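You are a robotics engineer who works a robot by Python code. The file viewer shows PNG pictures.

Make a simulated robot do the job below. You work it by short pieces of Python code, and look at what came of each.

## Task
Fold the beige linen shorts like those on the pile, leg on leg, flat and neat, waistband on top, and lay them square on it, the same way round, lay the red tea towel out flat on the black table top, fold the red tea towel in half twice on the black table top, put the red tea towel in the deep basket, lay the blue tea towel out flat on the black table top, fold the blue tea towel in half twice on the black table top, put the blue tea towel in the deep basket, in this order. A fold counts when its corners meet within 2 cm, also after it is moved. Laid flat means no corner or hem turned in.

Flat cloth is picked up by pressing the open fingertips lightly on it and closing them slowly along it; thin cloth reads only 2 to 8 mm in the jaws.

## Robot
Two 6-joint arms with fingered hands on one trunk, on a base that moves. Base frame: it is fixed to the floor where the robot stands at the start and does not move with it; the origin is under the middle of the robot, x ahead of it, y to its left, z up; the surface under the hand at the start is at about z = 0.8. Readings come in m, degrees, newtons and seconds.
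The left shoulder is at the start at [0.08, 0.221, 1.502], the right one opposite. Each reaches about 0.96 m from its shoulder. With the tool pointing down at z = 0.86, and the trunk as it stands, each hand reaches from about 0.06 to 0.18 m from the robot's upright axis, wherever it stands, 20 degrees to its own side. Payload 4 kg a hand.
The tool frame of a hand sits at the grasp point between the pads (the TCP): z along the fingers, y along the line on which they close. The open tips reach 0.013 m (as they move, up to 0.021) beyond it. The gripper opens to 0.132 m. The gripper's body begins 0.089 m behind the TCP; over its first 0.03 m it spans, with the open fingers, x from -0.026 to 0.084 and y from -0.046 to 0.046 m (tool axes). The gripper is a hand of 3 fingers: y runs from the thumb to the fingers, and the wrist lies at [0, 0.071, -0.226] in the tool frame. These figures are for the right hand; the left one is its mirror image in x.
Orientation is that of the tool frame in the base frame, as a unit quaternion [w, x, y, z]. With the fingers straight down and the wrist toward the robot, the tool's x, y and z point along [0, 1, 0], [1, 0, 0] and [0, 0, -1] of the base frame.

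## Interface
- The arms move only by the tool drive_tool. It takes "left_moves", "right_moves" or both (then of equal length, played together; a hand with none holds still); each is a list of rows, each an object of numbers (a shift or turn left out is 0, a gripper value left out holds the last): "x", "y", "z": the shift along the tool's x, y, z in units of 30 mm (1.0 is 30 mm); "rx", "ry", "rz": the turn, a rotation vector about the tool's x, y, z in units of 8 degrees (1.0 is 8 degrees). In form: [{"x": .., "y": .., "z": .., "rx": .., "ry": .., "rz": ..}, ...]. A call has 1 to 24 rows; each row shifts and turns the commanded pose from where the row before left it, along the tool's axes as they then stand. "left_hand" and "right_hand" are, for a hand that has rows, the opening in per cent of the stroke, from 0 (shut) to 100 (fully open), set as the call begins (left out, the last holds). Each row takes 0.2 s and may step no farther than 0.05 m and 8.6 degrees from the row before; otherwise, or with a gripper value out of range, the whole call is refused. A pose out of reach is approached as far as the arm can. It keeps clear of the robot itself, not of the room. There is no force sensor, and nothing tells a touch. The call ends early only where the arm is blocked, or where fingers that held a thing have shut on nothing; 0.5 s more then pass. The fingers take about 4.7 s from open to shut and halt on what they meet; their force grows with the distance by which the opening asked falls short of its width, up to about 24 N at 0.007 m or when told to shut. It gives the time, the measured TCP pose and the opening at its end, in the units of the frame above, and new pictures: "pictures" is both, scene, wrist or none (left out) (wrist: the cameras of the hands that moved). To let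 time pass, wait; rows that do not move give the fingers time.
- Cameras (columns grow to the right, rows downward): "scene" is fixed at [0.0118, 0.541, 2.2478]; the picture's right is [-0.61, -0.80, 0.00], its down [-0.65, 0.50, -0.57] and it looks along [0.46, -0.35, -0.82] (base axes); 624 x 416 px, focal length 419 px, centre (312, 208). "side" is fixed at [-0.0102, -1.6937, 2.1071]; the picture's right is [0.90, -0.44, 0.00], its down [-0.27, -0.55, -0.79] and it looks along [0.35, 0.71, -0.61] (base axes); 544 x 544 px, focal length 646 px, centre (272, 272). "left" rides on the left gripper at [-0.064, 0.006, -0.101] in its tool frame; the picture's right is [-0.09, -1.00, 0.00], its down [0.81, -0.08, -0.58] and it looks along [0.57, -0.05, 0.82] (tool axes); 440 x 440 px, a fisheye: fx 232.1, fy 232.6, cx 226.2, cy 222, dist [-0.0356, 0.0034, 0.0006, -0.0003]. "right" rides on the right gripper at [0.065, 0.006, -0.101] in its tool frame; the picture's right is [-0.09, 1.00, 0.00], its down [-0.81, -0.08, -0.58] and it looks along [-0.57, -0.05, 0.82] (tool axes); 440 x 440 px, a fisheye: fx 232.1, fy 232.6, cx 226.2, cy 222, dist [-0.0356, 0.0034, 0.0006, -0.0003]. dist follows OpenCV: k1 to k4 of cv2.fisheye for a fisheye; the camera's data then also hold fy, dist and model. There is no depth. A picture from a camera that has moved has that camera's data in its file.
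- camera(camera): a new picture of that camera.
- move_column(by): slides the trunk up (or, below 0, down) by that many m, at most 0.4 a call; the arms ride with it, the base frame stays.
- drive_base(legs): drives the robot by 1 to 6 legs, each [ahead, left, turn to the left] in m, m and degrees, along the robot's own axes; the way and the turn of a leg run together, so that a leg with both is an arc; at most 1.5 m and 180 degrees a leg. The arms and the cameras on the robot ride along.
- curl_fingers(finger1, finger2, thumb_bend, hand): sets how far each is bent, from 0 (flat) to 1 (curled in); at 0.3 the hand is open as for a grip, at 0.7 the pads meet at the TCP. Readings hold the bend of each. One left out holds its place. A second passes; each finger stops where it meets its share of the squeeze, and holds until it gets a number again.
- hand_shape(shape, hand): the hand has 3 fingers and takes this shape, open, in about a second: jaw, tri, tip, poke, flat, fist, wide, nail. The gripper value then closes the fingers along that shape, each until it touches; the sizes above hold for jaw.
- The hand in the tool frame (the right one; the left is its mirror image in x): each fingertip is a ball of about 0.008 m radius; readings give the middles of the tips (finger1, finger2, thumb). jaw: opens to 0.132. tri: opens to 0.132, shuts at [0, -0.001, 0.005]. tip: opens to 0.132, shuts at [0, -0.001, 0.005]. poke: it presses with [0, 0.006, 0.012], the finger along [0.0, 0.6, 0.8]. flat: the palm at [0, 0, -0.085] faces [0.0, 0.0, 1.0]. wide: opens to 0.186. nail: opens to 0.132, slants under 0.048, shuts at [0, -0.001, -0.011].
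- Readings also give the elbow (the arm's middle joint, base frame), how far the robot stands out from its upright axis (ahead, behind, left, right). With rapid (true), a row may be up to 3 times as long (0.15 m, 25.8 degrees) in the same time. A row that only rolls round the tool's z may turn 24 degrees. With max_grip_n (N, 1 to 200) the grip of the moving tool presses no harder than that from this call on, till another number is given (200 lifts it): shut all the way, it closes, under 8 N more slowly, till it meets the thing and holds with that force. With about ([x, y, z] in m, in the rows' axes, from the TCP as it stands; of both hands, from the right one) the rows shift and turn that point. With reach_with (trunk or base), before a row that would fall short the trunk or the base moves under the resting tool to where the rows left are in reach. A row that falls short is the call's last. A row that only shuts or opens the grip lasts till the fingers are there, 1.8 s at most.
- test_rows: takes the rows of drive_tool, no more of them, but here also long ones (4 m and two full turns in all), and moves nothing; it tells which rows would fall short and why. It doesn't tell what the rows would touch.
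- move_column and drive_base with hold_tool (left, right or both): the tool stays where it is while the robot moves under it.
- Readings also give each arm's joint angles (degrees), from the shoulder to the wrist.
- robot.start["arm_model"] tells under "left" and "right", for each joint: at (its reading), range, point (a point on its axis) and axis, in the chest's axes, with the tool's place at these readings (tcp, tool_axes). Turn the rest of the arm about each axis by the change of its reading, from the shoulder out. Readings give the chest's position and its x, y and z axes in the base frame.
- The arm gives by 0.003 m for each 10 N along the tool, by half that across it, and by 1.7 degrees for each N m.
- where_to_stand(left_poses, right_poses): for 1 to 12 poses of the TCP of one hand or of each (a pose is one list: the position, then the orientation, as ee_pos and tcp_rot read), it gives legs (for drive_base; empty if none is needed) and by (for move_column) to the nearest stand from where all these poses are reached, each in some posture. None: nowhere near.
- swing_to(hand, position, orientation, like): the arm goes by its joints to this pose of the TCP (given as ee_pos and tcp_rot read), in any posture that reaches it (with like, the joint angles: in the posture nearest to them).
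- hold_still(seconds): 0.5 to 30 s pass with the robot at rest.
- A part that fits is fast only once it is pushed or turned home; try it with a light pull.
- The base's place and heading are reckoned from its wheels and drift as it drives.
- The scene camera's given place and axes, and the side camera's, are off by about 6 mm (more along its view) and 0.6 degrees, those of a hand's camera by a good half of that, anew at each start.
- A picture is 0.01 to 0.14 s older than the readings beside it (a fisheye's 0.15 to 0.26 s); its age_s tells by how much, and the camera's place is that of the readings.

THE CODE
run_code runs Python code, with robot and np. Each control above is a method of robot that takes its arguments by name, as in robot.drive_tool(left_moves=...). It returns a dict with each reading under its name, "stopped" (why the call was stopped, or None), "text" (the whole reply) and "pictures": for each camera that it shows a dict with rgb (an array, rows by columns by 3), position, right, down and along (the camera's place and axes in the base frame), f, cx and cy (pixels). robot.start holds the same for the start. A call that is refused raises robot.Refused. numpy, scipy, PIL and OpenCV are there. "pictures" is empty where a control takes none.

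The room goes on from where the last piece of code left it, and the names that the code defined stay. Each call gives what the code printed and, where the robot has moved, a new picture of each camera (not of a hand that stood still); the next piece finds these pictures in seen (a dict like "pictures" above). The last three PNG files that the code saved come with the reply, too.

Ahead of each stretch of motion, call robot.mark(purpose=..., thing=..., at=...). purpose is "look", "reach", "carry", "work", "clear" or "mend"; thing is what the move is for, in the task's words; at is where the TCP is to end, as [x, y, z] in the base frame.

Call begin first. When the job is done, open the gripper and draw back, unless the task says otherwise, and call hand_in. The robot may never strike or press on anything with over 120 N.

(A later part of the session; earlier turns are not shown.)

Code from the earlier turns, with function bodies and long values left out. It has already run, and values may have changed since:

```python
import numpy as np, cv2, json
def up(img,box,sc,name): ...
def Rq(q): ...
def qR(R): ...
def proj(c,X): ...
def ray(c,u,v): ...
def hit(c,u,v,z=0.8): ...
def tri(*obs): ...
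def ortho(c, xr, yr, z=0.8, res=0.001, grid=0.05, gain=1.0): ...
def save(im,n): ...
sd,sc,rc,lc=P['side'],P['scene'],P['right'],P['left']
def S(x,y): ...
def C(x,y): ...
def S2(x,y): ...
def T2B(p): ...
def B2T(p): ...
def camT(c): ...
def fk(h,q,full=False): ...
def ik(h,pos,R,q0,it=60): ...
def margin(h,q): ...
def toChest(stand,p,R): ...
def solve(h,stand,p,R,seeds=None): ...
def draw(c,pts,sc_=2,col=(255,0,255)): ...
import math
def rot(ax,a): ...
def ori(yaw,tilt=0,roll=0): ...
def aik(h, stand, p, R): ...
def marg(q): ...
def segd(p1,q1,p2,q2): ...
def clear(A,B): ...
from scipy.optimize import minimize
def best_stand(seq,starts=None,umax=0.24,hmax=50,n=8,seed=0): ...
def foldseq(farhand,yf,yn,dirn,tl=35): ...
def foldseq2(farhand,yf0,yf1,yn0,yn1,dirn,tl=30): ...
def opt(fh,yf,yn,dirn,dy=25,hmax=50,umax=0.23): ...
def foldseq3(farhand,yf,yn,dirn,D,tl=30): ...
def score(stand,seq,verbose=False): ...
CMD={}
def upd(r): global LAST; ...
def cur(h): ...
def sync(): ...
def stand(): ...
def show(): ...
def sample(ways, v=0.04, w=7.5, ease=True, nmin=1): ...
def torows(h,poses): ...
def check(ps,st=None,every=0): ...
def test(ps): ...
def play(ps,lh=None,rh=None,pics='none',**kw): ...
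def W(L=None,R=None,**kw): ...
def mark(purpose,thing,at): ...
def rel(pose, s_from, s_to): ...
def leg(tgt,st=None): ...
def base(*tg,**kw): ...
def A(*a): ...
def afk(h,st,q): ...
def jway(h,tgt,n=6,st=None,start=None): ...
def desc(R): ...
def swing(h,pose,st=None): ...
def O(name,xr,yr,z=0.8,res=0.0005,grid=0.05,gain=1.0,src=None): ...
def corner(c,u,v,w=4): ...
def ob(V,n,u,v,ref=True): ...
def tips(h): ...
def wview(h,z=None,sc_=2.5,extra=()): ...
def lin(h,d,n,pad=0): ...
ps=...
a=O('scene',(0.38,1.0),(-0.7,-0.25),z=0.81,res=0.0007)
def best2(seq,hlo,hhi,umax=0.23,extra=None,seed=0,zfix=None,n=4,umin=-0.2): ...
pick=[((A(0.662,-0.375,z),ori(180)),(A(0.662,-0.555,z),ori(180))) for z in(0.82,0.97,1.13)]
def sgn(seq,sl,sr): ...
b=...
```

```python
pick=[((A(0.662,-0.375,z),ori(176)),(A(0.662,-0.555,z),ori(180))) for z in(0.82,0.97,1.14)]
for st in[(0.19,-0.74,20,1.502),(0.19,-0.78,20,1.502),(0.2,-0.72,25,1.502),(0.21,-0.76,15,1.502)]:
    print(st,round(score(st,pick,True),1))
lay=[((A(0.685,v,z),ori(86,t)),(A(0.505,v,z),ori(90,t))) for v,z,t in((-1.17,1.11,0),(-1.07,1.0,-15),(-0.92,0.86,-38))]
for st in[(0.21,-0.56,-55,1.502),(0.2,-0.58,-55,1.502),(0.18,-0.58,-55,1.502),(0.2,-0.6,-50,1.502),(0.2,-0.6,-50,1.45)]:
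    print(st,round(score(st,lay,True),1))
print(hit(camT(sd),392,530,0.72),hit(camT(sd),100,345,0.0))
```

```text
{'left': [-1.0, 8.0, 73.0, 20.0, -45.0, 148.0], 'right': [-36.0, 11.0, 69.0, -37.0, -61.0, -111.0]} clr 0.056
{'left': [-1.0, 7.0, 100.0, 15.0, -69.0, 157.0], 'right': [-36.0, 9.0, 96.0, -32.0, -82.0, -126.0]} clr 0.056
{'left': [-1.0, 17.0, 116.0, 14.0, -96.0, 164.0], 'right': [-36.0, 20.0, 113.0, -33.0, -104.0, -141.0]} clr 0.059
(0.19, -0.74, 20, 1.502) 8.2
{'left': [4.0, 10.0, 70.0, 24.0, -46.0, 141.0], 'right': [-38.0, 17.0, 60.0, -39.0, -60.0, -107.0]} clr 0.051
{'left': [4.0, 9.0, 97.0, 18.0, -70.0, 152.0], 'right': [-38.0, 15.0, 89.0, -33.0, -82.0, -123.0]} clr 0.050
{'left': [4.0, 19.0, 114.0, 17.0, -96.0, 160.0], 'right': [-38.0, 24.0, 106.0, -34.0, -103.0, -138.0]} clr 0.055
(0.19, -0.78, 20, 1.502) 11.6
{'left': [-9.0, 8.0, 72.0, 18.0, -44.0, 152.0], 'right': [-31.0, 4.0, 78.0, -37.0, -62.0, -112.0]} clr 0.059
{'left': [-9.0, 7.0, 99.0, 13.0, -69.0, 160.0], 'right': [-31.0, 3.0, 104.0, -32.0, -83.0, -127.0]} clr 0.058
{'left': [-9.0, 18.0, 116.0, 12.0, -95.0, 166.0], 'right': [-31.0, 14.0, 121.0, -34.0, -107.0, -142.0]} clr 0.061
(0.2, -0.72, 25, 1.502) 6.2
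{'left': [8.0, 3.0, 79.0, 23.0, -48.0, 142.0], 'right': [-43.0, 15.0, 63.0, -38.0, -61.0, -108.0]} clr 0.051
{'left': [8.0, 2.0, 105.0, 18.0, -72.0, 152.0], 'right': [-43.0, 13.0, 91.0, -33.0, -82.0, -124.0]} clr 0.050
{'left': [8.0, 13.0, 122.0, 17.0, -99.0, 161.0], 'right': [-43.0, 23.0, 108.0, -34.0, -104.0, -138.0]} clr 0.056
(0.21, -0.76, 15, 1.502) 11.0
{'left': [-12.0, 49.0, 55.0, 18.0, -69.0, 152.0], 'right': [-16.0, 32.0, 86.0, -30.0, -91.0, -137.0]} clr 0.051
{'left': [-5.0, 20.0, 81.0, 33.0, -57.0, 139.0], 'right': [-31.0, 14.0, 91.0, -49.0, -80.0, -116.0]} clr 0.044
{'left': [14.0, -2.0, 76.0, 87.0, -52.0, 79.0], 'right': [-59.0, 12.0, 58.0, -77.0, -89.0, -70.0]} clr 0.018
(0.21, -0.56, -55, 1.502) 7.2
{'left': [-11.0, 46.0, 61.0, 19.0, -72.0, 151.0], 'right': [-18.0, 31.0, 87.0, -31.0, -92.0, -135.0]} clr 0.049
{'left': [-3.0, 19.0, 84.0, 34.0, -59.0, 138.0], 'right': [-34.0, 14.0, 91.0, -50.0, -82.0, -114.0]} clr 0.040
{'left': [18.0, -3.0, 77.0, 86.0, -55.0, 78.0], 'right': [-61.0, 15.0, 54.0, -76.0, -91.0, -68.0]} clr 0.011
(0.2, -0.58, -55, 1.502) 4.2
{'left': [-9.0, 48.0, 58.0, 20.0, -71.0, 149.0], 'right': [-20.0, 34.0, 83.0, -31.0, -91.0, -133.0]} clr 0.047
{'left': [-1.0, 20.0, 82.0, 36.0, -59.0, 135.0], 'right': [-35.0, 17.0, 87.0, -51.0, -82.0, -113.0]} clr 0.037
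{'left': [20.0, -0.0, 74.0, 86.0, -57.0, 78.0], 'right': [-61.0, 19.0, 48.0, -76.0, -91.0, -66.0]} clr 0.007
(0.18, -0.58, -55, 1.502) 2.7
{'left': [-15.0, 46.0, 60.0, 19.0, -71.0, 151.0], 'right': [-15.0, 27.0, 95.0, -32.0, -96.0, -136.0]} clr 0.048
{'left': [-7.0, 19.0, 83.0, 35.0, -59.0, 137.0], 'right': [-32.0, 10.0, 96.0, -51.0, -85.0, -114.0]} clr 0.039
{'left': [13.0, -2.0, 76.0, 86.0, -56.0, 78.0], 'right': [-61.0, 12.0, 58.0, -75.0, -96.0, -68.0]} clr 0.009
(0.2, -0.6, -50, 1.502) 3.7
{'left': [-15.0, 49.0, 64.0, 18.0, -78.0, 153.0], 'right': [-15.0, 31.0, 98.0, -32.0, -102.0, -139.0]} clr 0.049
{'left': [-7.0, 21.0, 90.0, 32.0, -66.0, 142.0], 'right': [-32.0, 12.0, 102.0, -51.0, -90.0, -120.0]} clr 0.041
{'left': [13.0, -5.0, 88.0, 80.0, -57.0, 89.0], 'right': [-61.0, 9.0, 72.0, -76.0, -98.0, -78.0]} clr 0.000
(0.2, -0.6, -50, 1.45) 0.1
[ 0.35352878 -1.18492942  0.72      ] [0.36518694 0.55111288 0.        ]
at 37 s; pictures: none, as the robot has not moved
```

```python
S2=(0.2,-0.76,20,1.502)
def ridepath(tgt,n=6):
    st=stand(); l=leg(tgt); out=[]
    for t in np.linspace(0,1,n+1):
        a=l[2]*t; ar=math.radians(a); d=A(l[0],l[1],0)*t
        if abs(ar)>1e-6: d=rot('z',a/2)@d*math.sin(ar/2)/(ar/2)
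        p=A(st[0],st[1],0)+rot('z',st[2])@d; s_=(p[0],p[1],st[2]+a,st[3])
        print(np.round(s_,2).tolist(),[rel(CMD[h],st,s_)[0].round(3).tolist() for h in('left','right')])
ridepath(S2)
```

```text
[0.23, -0.42, -35.5, 1.5] [[0.87, -0.56, 0.9], [0.5, -0.69, 0.9]]
[0.21, -0.47, -26.25, 1.5] [[0.856, -0.508, 0.9], [0.512, -0.696, 0.9]]
[0.19, -0.53, -17.0, 1.5] [[0.834, -0.46, 0.9], [0.524, -0.7, 0.9]]
[0.17, -0.58, -7.75, 1.5] [[0.804, -0.415, 0.9], [0.537, -0.702, 0.9]]
[0.17, -0.64, 1.5, 1.5] [[0.768, -0.376, 0.9], [0.55, -0.703, 0.9]]
[0.18, -0.7, 10.75, 1.5] [[0.725, -0.343, 0.9], [0.563, -0.7, 0.9]]
[0.2, -0.76, 20.0, 1.5] [[0.678, -0.318, 0.9], [0.576, -0.696, 0.9]]
at 37 s; pictures: none, as the robot has not moved
```

```python
mark('reach','beige linen shorts',(0.662,-0.375,0.88))
base(S2); show()
Lp=(A(0.662,-0.375,0.89),ori(176)); Rp=(A(0.662,-0.555,0.89),ori(180))
wl=jway('left',Lp); wr=jway('right',Rp)
print([w[0].round(2).tolist() for w in wr])
ps=W(wl,wr); check(ps,every=4); test(ps)
```

```text
legs [[0.0125, -0.359, 55.5]] -> [0.203, -0.752, 19.2, 1.502]
t 40.2 stand [0.203, -0.752, 19.2, 1.502]
left [0.6883, -0.3198, 0.8996] (144.7, 0.1, -0.1) cmd-meas [0.0, 0.0, 0.0] w 0.0538 bend [0.54, 0.54, 0.54] q [10.2, 16.7, 0.0, 75.1, 36.7, -75.5, 110.9]
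right [0.5806, -0.6969, 0.9005] (-34.2, 0.1, -0.1) cmd-meas [0.0, 0.0, 0.0] w 0.0534 bend [0.54, 0.54, 0.54] q [-15.6, -4.9, 0.0, 101.5, 39.2, -108.4, 77.9]
[[0.64, -0.65, 0.89], [0.67, -0.59, 0.9], [0.67, -0.55, 0.91], [0.65, -0.52, 0.9], [0.64, -0.53, 0.89], [0.66, -0.56, 0.89]]
0 {'left': [10.0, 16.0, 76.0, 36.0, -75.0, 112.0], 'right': [-16.0, -5.0, 101.0, 37.0, -108.0, 74.0]} 0.241
4 {'left': [9.0, 14.0, 78.0, 34.0, -72.0, 117.0], 'right': [-19.0, -3.0, 99.0, 27.0, -103.0, 47.0]} 0.234
8 {'left': [8.0, 12.0, 80.0, 31.0, -70.0, 122.0], 'right': [-22.0, -1.0, 96.0, 17.0, -98.0, 20.0]} 0.201
12 {'left': [7.0, 11.0, 81.0, 29.0, -68.0, 127.0], 'right': [-26.0, 1.0, 93.0, 7.0, -94.0, -4.0]} 0.154
16 {'left': [5.0, 9.0, 83.0, 27.0, -66.0, 132.0], 'right': [-28.0, 3.0, 91.0, -2.0, -89.0, -29.0]} 0.119
20 {'left': [4.0, 8.0, 85.0, 24.0, -64.0, 137.0], 'right': [-31.0, 5.0, 89.0, -11.0, -84.0, -53.0]} 0.099
24 {'left': [3.0, 6.0, 86.0, 22.0, -61.0, 142.0], 'right': [-34.0, 7.0, 86.0, -20.0, -80.0, -76.0]} 0.097
28 {'left': [2.0, 5.0, 88.0, 20.0, -59.0, 147.0], 'right': [-37.0, 9.0, 84.0, -29.0, -76.0, -99.0]} 0.071
32 {'left': [2.0, 4.0, 89.0, 19.0, -58.0, 150.0], 'right': [-39.0, 10.0, 82.0, -35.0, -72.0, -117.0]} 0.053
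rows 33 margin (7.2, 'right', 0, [-16.0, -5.0, 101.0, 37.0, -108.0, 74.0]) clear (0.053, 32) jump 7 minj4 76
every row is in reach
left fingertips at the last pose, as now bent (base frame): [[0.692, -0.215, 0.885], [0.695, -0.239, 0.885], [0.764, -0.217, 0.886]]
right fingertips at the last pose, as now bent (base frame): [[0.736, -0.417, 0.885], [0.731, -0.393, 0.885], [0.802, -0.389, 0.886]]
at 40 s; pictures: scene, right, left, side
```

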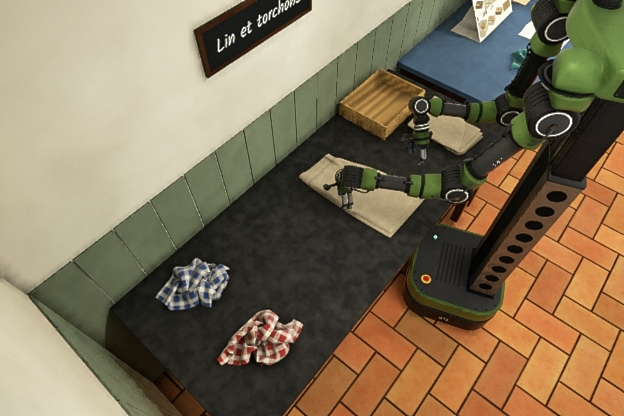

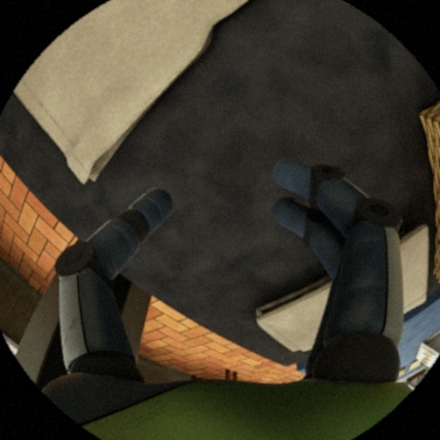

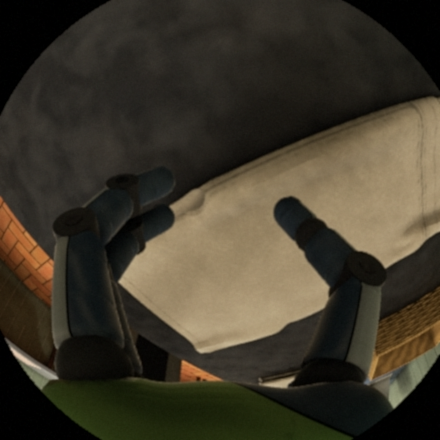

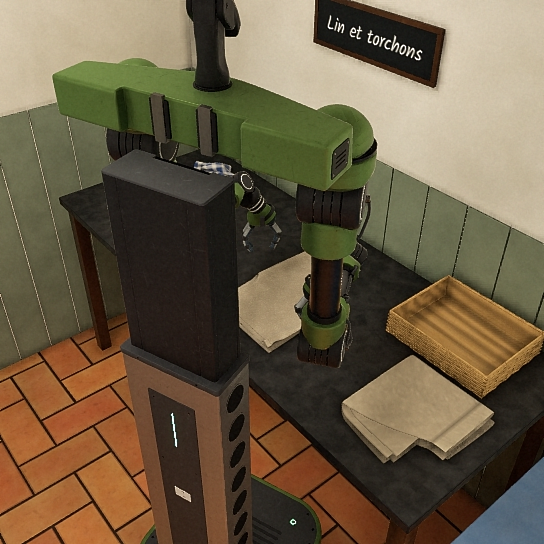

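```python
V7=dict(seen)
up(seen['right']['rgb'],(0,40,200,220),5,'a.png')
play(ps,lh=62,rh=62,pics='wrist'); show()
```

```text
t 48.8 stand [0.203, -0.752, 19.2, 1.502]
left [0.6619, -0.3761, 0.8899] (176.2, 0.1, 0.1) cmd-meas [0.1, 1.1, 0.1] w 0.0803 bend [0.46, 0.45, 0.46] q [1.9, 4.8, 0.0, 89.1, 18.7, -58.0, 150.2]
right [0.662, -0.5554, 0.8904] (180.0, 0.2, 0.1) cmd-meas [0.0, 0.4, -0.4] w 0.0803 bend [0.46, 0.46, 0.46] q [-38.7, 10.8, 0.0, 81.5, -34.9, -72.0, -117.2]
at 49 s; pictures: scene, right, left, side, a.png
```

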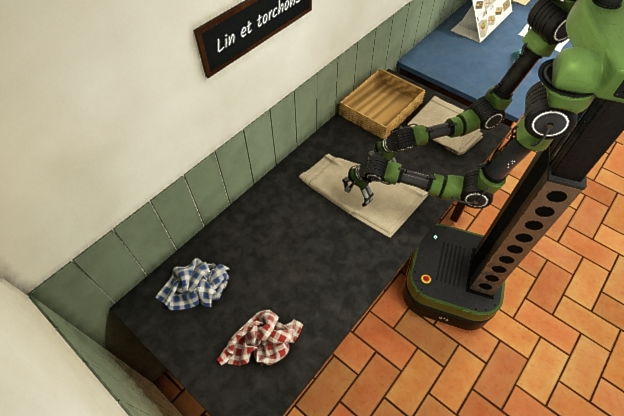

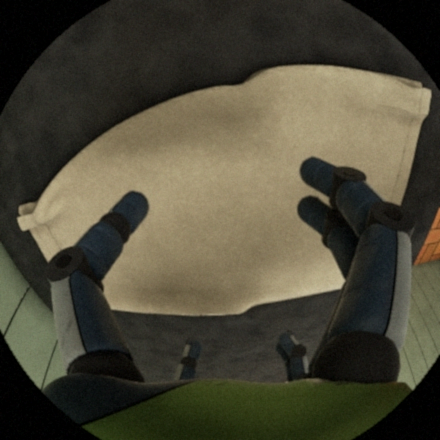

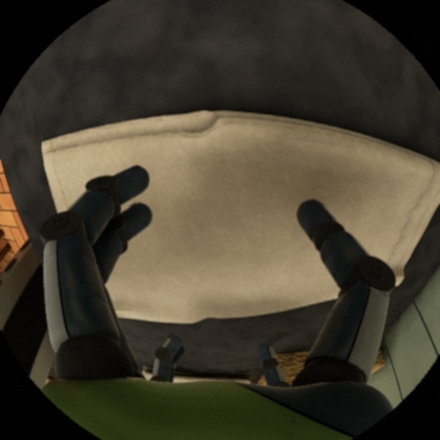

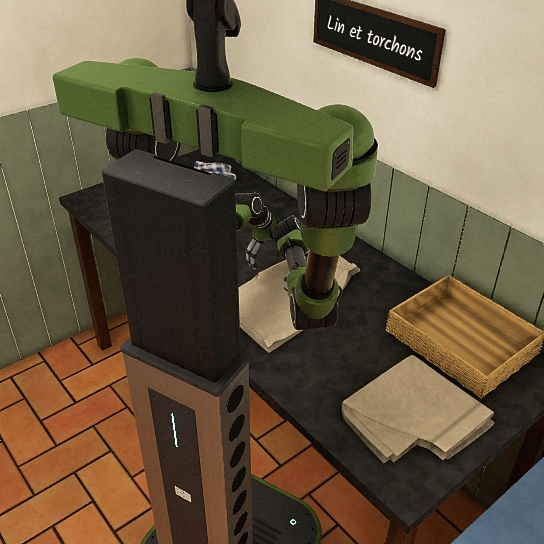

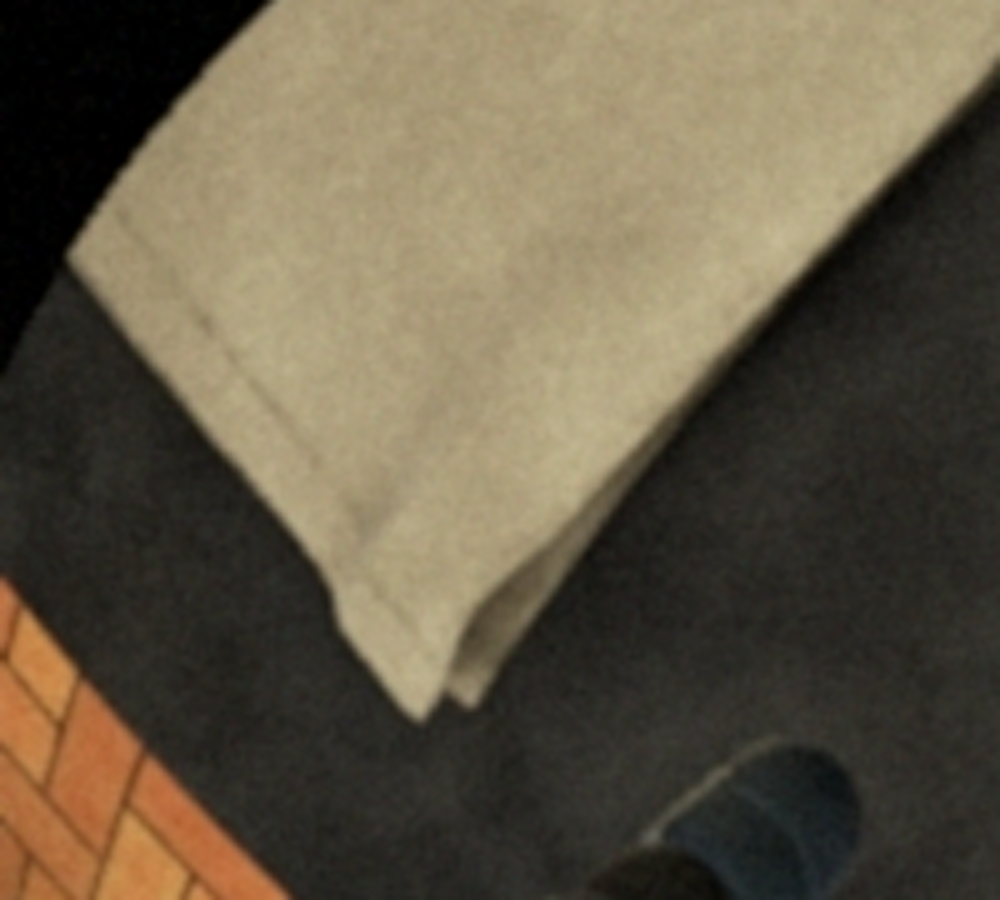

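```python
V8=dict(seen)
a=O('left',(0.4,1.0),(-0.68,-0.25),z=0.808,res=0.0006,gain=1.2); b=O('right',(0.4,1.0),(-0.68,-0.25),z=0.808,res=0.0006,gain=1.2)
save(np.hstack([a,b]),'a.png')
save(O('right',(0.38,0.8),(-1.25,-0.5),z=0.831,res=0.0007,gain=1.2,src=V7),'b.png')
```

```text
at 49 s; pictures: a.png, b.png
```

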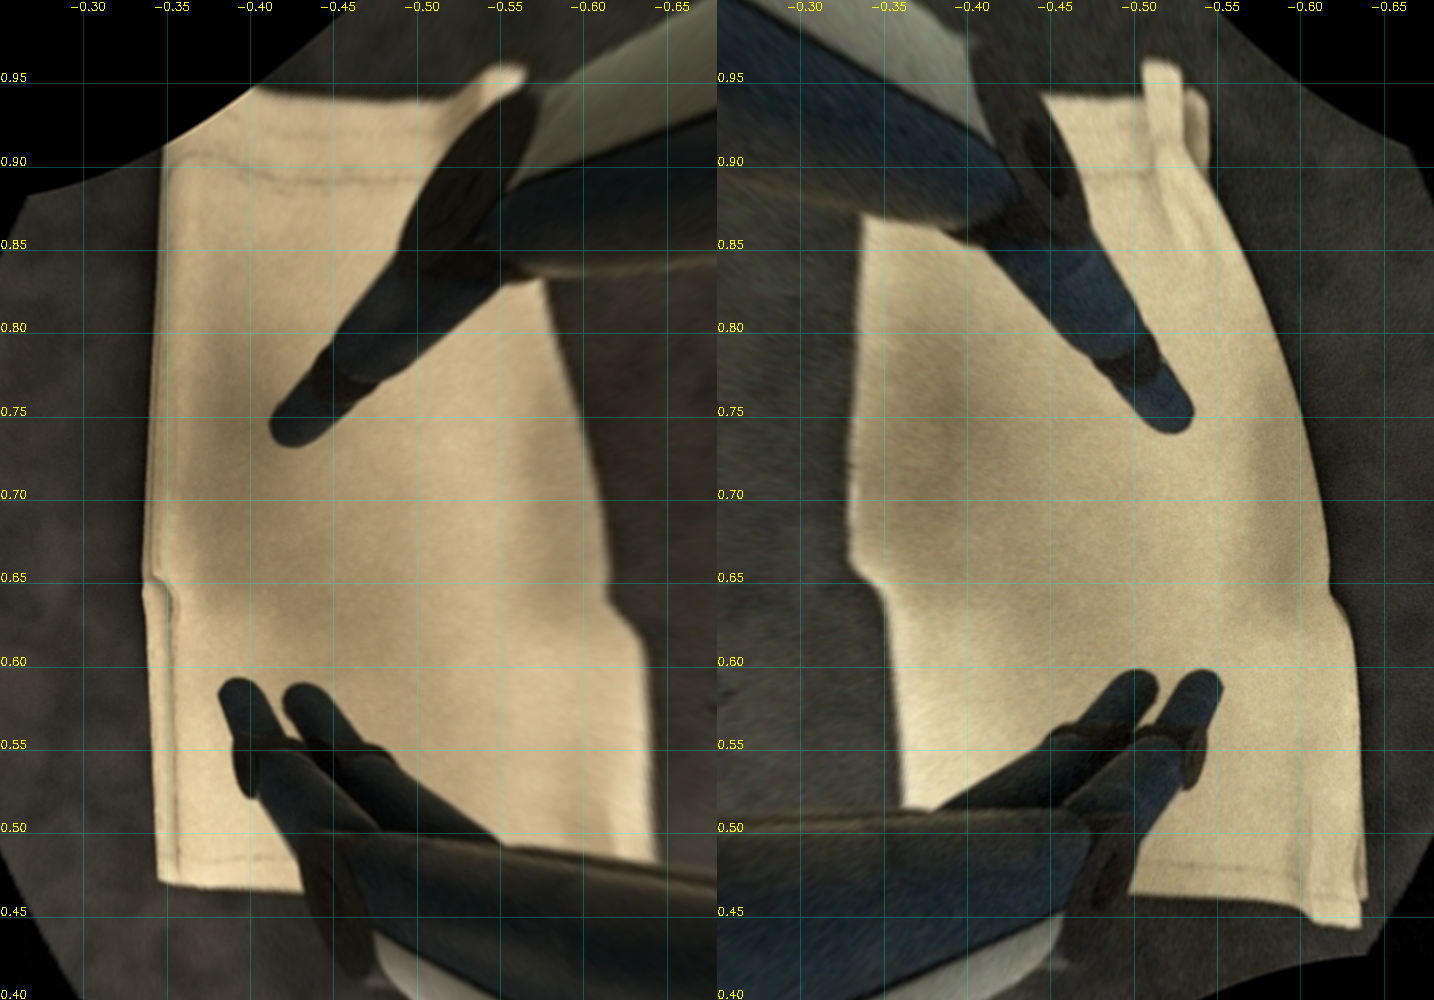

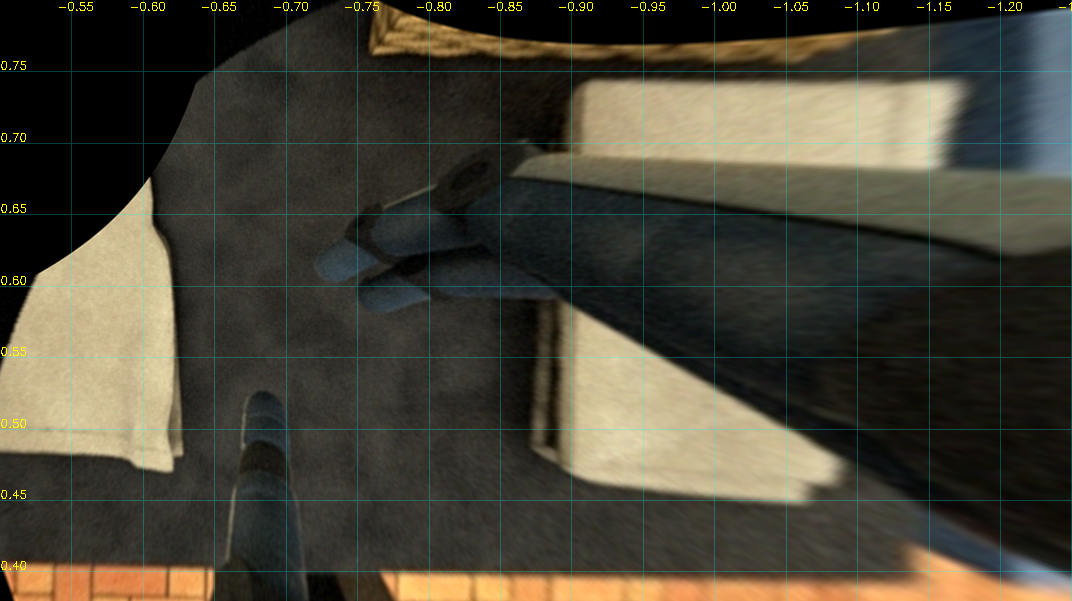

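```python
mark('reach','beige linen shorts',(0.674,-0.384,0.816))
ps=W([(A(0.674,-0.384,0.84),ori(178)),(A(0.674,-0.384,0.815),ori(178))],[(A(0.668,-0.575,0.84),ori(178)),(A(0.668,-0.575,0.815),ori(178))],v=0.012); check(ps)
play(ps,pics='wrist'); show()
```

```text
rows 9 margin (20.6, 'left', 4, [-0.0, 6.0, 80.0, 18.0, -50.0, 151.0]) clear (0.054, 0) jump 2 minj4 69
t 51.0 stand [0.203, -0.752, 19.2, 1.503]
left [0.6743, -0.3853, 0.8173] (178.0, 0.2, -0.0) cmd-meas [-0.3, 1.3, -2.3] w 0.0803 bend [0.45, 0.45, 0.46] q [-0.2, 8.0, 0.0, 72.7, 19.1, -44.4, 149.6]
right [0.6684, -0.575, 0.8176] (178.1, 0.2, -0.0) cmd-meas [-0.4, 0.0, -2.6] w 0.0803 bend [0.46, 0.46, 0.46] q [-36.7, 11.3, 0.0, 68.4, -38.0, -61.8, -109.1]
at 51 s; pictures: scene, right, left, side
```

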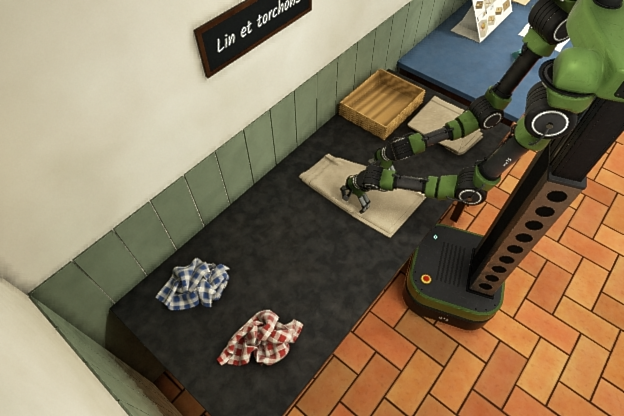

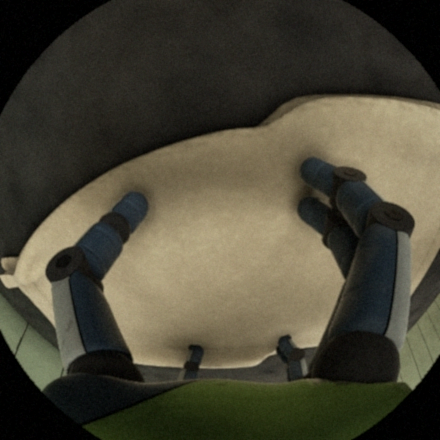

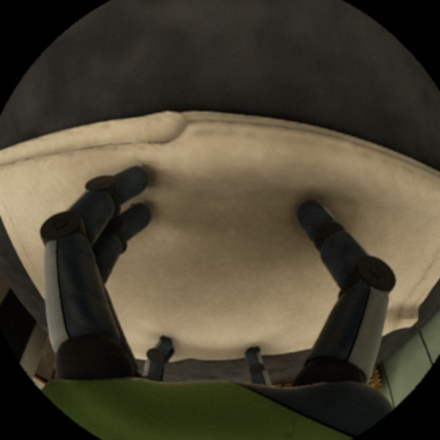

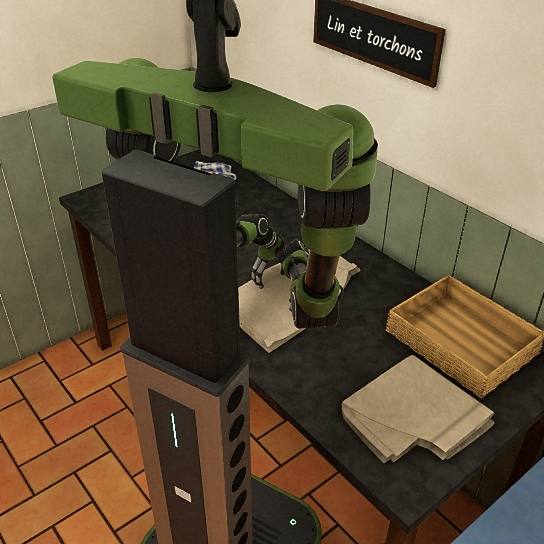

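```python
mark('work','beige linen shorts',(0.674,-0.384,0.816))
ps={'left':lin('left',A(0,0,0),9),'right':lin('right',A(0,0,0),9)}
play(ps,lh=25,rh=25,pics='wrist'); show()
```

```text
t 54.0 stand [0.203, -0.752, 19.2, 1.502]
left [0.6743, -0.3852, 0.8173] (178.0, 0.0, 0.0) cmd-meas [-0.3, 1.2, -2.3] w 0.0173 bend [0.66, 0.66, 0.65] q [-0.2, 7.9, 0.0, 72.8, 19.2, -44.3, 149.5]
right [0.6685, -0.5751, 0.8172] (178.1, 0.0, 0.2) cmd-meas [-0.5, 0.1, -2.2] w 0.019 bend [0.66, 0.66, 0.65] q [-36.7, 11.3, 0.0, 68.4, -38.2, -61.8, -108.9]
at 54 s; pictures: scene, right, left, side
```

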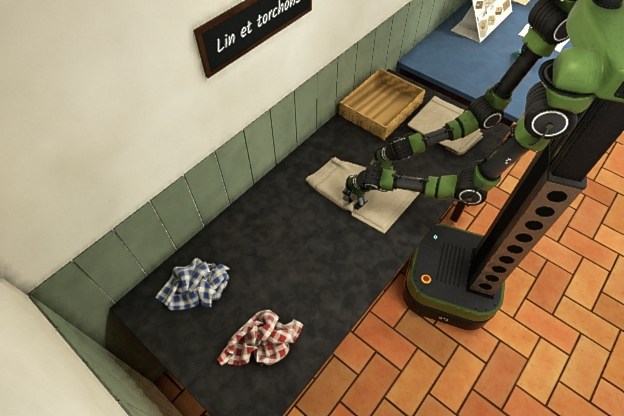

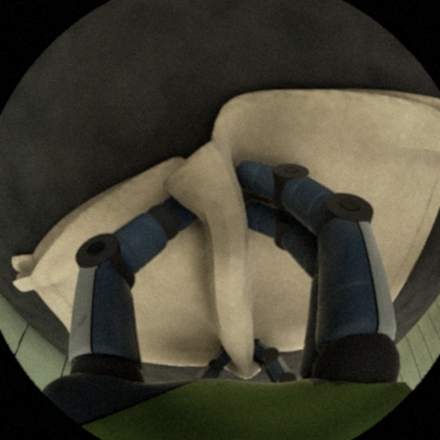

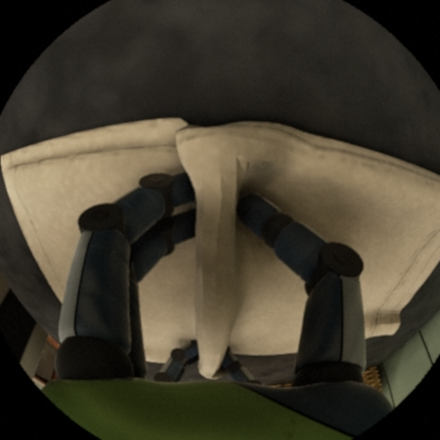

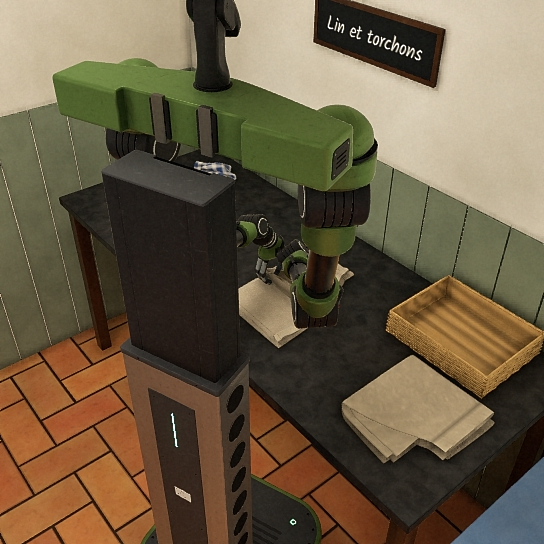

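```python
ps={'left':lin('left',A(0,0,0),4),'right':lin('right',A(0,0,0),4)}
play(ps,lh=0,rh=0); show()
mark('carry','beige linen shorts',(0.674,-0.384,1.12))
ps=W([(A(0.674,-0.384,0.92),ori(178))],[(A(0.668,-0.575,0.92),ori(178))],v=0.015)
play(ps,pics='wrist'); show()
```

```text
t 55.2 stand [0.203, -0.752, 19.2, 1.502]
left [0.6738, -0.3853, 0.8164] (178.0, 0.2, -0.0) cmd-meas [0.2, 1.3, -1.4] w 0.0136 bend [0.69, 0.69, 0.67] q [-0.2, 7.9, 0.0, 72.8, 19.2, -44.2, 149.5]
right [0.6681, -0.575, 0.8167] (178.1, 0.1, 0.1) cmd-meas [-0.1, -0.0, -1.7] w 0.0163 bend [0.69, 0.69, 0.66] q [-36.7, 11.3, 0.0, 68.4, -38.1, -61.8, -109.0]
t 57.6 stand [0.203, -0.752, 19.2, 1.502]
left [0.674, -0.3851, 0.9198] (178.0, 0.2, -0.0) cmd-meas [-0.0, 1.1, 0.2] w 0.0131 bend [0.7, 0.7, 0.67] q [-0.2, 5.9, 0.0, 92.7, 15.1, -61.4, 156.1]
right [0.6686, -0.575, 0.9202] (178.1, 0.1, 0.1) cmd-meas [-0.6, -0.0, -0.2] w 0.016 bend [0.69, 0.69, 0.66] q [-36.8, 8.9, 0.0, 88.9, -34.1, -76.5, -120.4]
at 58 s; pictures: scene, right, left, side
```

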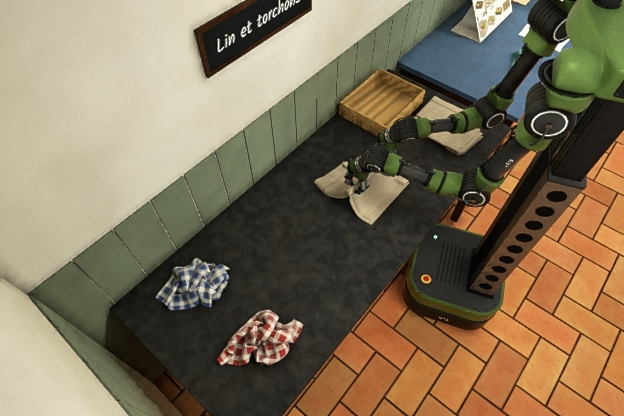

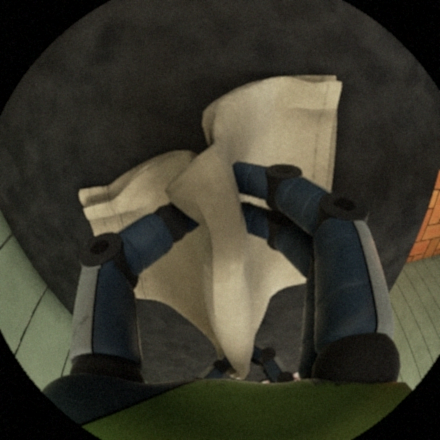

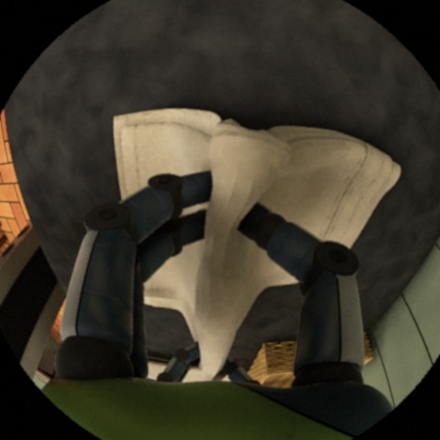

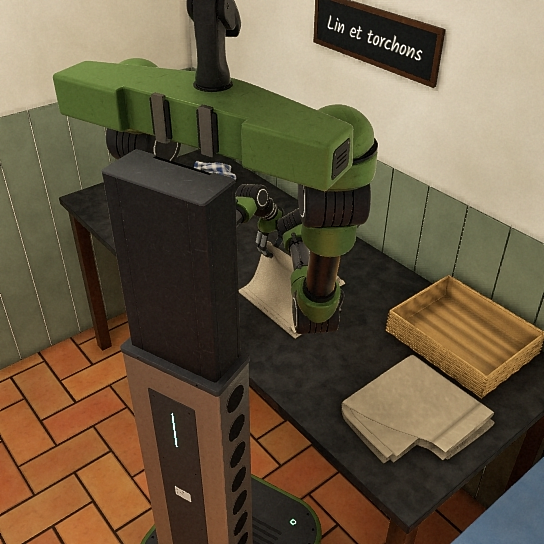

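```python
def pair(mid,ang,d,tl=0,tr=0,yl=None,yr=None,dz=0):
    # ang: heading of the pinch axis; left hand lies at ang-90 from the middle
    e=A(math.cos(math.radians(ang-90)),math.sin(math.radians(ang-90)),0)
    return (A(*mid)+e*d/2,ori(ang if yl is None else yl,tl)),(A(*mid)-e*d/2,ori(ang if yr is None else yr,tr))
D2=float(np.linalg.norm(CMD['left'][0]-CMD['right'][0])); print(D2)
w=[pair((0.671,-0.4795,1.03),178.2,D2),pair((0.671,-0.485,1.08),174,D2),pair((0.671,-0.51,1.14),164,D2)]
ps=W([a[0] for a in w],[a[1] for a in w],v=0.02); check(ps,every=4)
play(ps,pics='wrist'); show()
S3=(0.205,-0.57,-55,1.502); ridepath(S3)
```

```text
0.1910942175995914
0 {'left': [-0.0, 5.0, 95.0, 15.0, -63.0, 157.0], 'right': [-37.0, 8.0, 91.0, -34.0, -78.0, -121.0]} 0.059
4 {'left': [-0.0, 7.0, 105.0, 13.0, -75.0, 160.0], 'right': [-37.0, 10.0, 102.0, -33.0, -88.0, -128.0]} 0.06
8 {'left': [-1.0, 13.0, 112.0, 16.0, -88.0, 159.0], 'right': [-38.0, 14.0, 111.0, -36.0, -102.0, -131.0]} 0.057
12 {'left': [-4.0, 19.0, 113.0, 20.0, -97.0, 157.0], 'right': [-38.0, 16.0, 117.0, -42.0, -114.0, -131.0]} 0.053
rows 13 margin (1.3, 'right', 12, [-38.0, 16.0, 117.0, -42.0, -114.0, -131.0]) clear (0.053, 11) jump 4 minj4 91
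t 61.2 stand [0.203, -0.752, 19.2, 1.502]
left [0.6976, -0.419, 1.1403] (164.0, 0.0, -0.2) cmd-meas [-0.3, 0.8, -0.3] w 0.0131 bend [0.69, 0.7, 0.67] q [-3.4, 19.7, 0.0, 113.3, 19.9, -96.9, 157.0]
right [0.6448, -0.6019, 1.1401] (164.1, 0.4, 0.1) cmd-meas [-0.2, 0.0, -0.1] w 0.0158 bend [0.69, 0.69, 0.66] q [-38.3, 17.3, 0.0, 117.0, -42.1, -114.0, -131.3]
[0.2, -0.75, 19.2, 1.5] [[0.697, -0.418, 1.14], [0.645, -0.602, 1.14]]
[0.19, -0.72, 6.83, 1.5] [[0.741, -0.504, 1.14], [0.65, -0.672, 1.14]]
[0.18, -0.69, -5.53, 1.5] [[0.765, -0.597, 1.14], [0.641, -0.741, 1.14]]
[0.17, -0.66, -17.9, 1.5] [[0.769, -0.692, 1.14], [0.617, -0.807, 1.14]]
[0.18, -0.63, -30.27, 1.5] [[0.753, -0.787, 1.14], [0.579, -0.866, 1.14]]
[0.19, -0.6, -42.63, 1.5] [[0.716, -0.876, 1.14], [0.529, -0.916, 1.14]]
[0.21, -0.57, -55.0, 1.5] [[0.661, -0.955, 1.14], [0.47, -0.954, 1.14]]
at 61 s; pictures: scene, right, left, side
```

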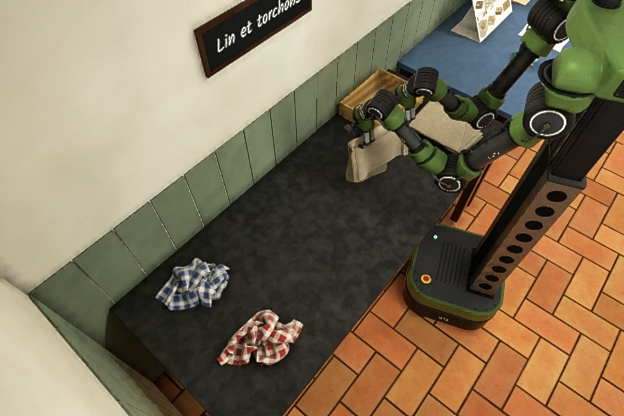

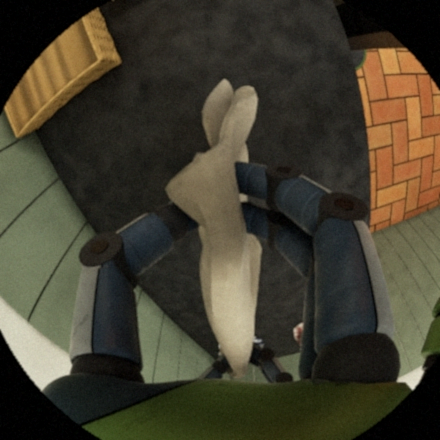

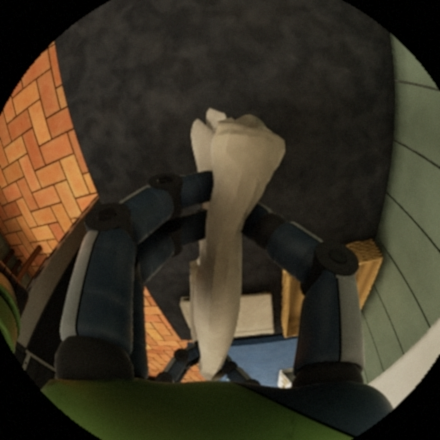

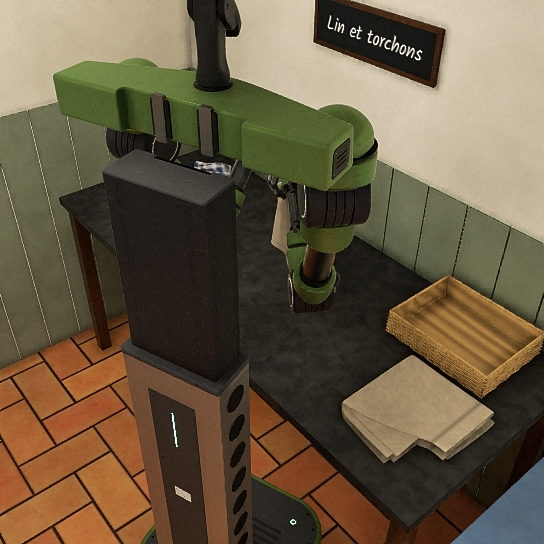

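```python
def planehit(c,u,v,p0,n):
    d=ray(c,u,v); return c['position']+d*((p0-c['position'])@n)/(d@n)
n_=A(math.cos(math.radians(164)),math.sin(math.radians(164)),0)
b=planehit(camT(seen['scene']),352,182,CMD['left'][0],n_); print(b)
up(seen['scene']['rgb'],(320,90,440,200),8,'a.png')
if b[2]>0.885:
    mark('carry','beige linen shorts',(0.661,-0.955,1.14)); base(S3); show()
```

```text
[ 0.69983495 -0.40944059  0.88449408]
at 61 s; pictures: a.png
```

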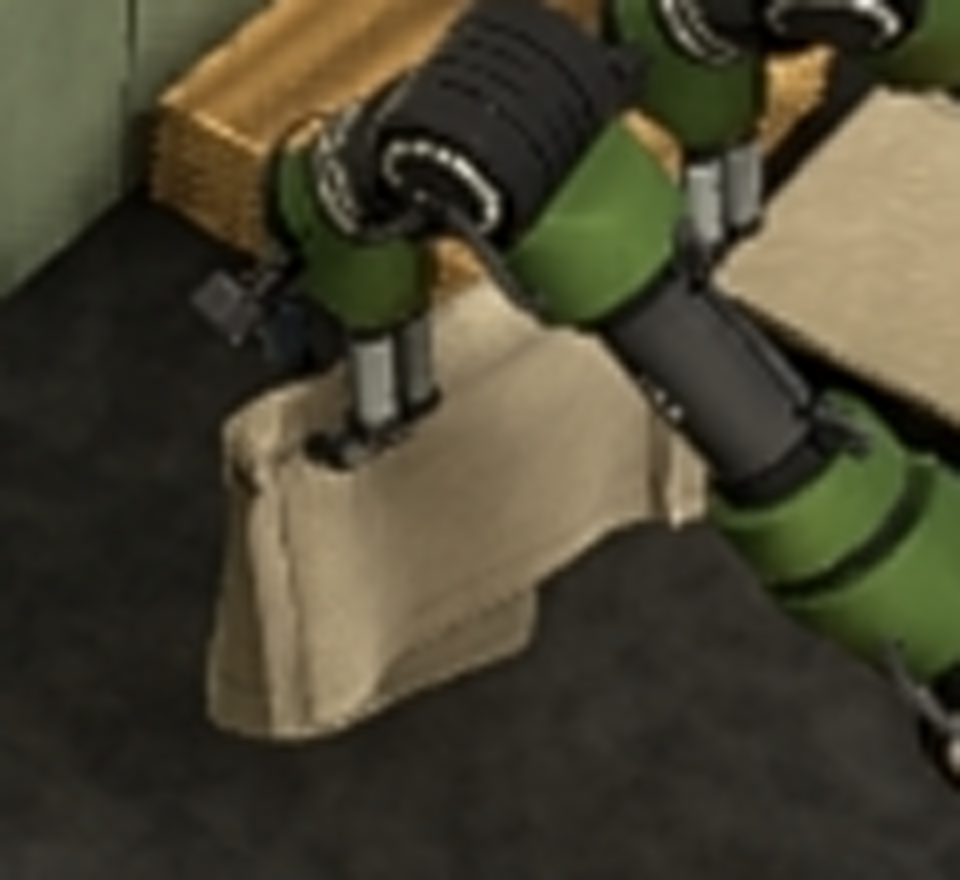

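```python
mark('carry','beige linen shorts',(0.661,-0.955,1.14)); base((0.11,-0.655,-24,1.502),S3); show()
```

```text
legs [[-0.0993, 0.0958, -43.2], [0.0195, 0.1276, -31.0]] -> [0.205, -0.57, -53.9, 1.502]
t 65.5 stand [0.205, -0.57, -53.9, 1.502]
left [0.6697, -0.9466, 1.1401] (91.0, -0.0, -0.1) cmd-meas [0.0, 0.0, 0.0] w 0.0128 bend [0.69, 0.69, 0.67] q [-3.4, 19.6, 0.0, 113.3, 19.8, -96.8, 157.1]
right [0.4798, -0.95, 1.1398] (91.1, 0.4, 0.1) cmd-meas [0.0, 0.0, 0.0] w 0.015 bend [0.69, 0.69, 0.67] q [-38.3, 17.3, 0.0, 116.9, -42.1, -113.9, -131.3]
at 66 s; pictures: scene, right, left, side
```

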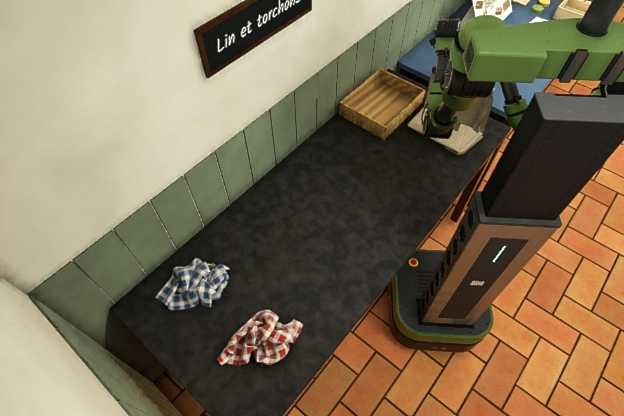

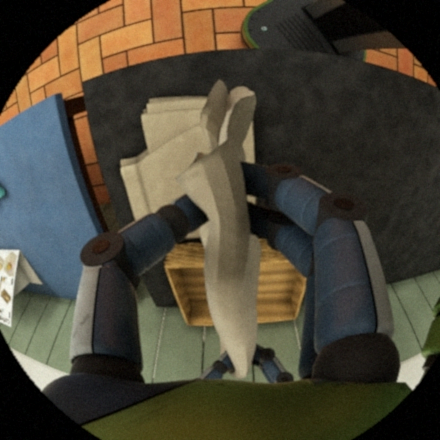

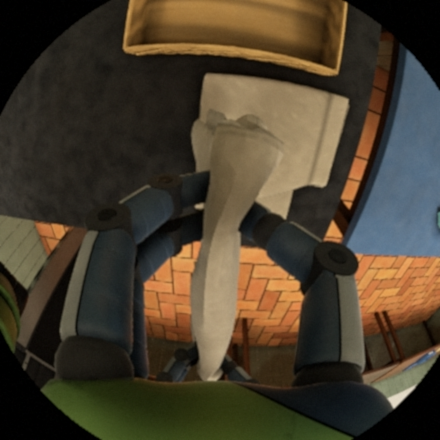

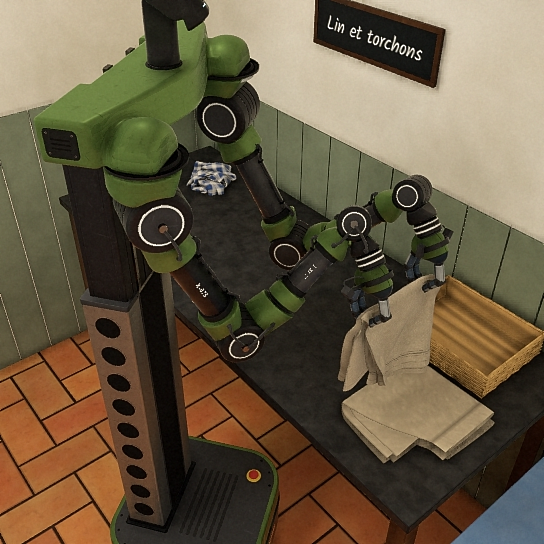

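```python
V9=dict(seen)
a=O('left',(0.38,0.85),(-1.25,-0.8),z=0.831,res=0.0007,gain=1.1); b=O('right',(0.38,0.85),(-1.25,-0.8),z=0.831,res=0.0007,gain=1.1)
save(np.hstack([a,b]),'a.png')
up(seen['side']['rgb'],(320,250,510,470),5,'b.png')
for n,u,v in(('left',204,73),('left',349,97),('left',325,187),('right',121,158)):
    o=ob(V9,n,u,v); print(n,o[1:],hit(*o,z=0.831).round(4))
```

```text
left (205.3309326171875, 73.28462982177734) [ 0.747  -0.9028  0.831 ]
left (348.32098388671875, 98.65373229980469) [ 0.7532 -1.1666  0.831 ]
left (325.46722412109375, 185.4261474609375) [ 0.5644 -1.1667  0.831 ]
right (119.88835906982422, 159.26263427734375) [ 0.5336 -1.164   0.831 ]
at 66 s; pictures: a.png, b.png
```

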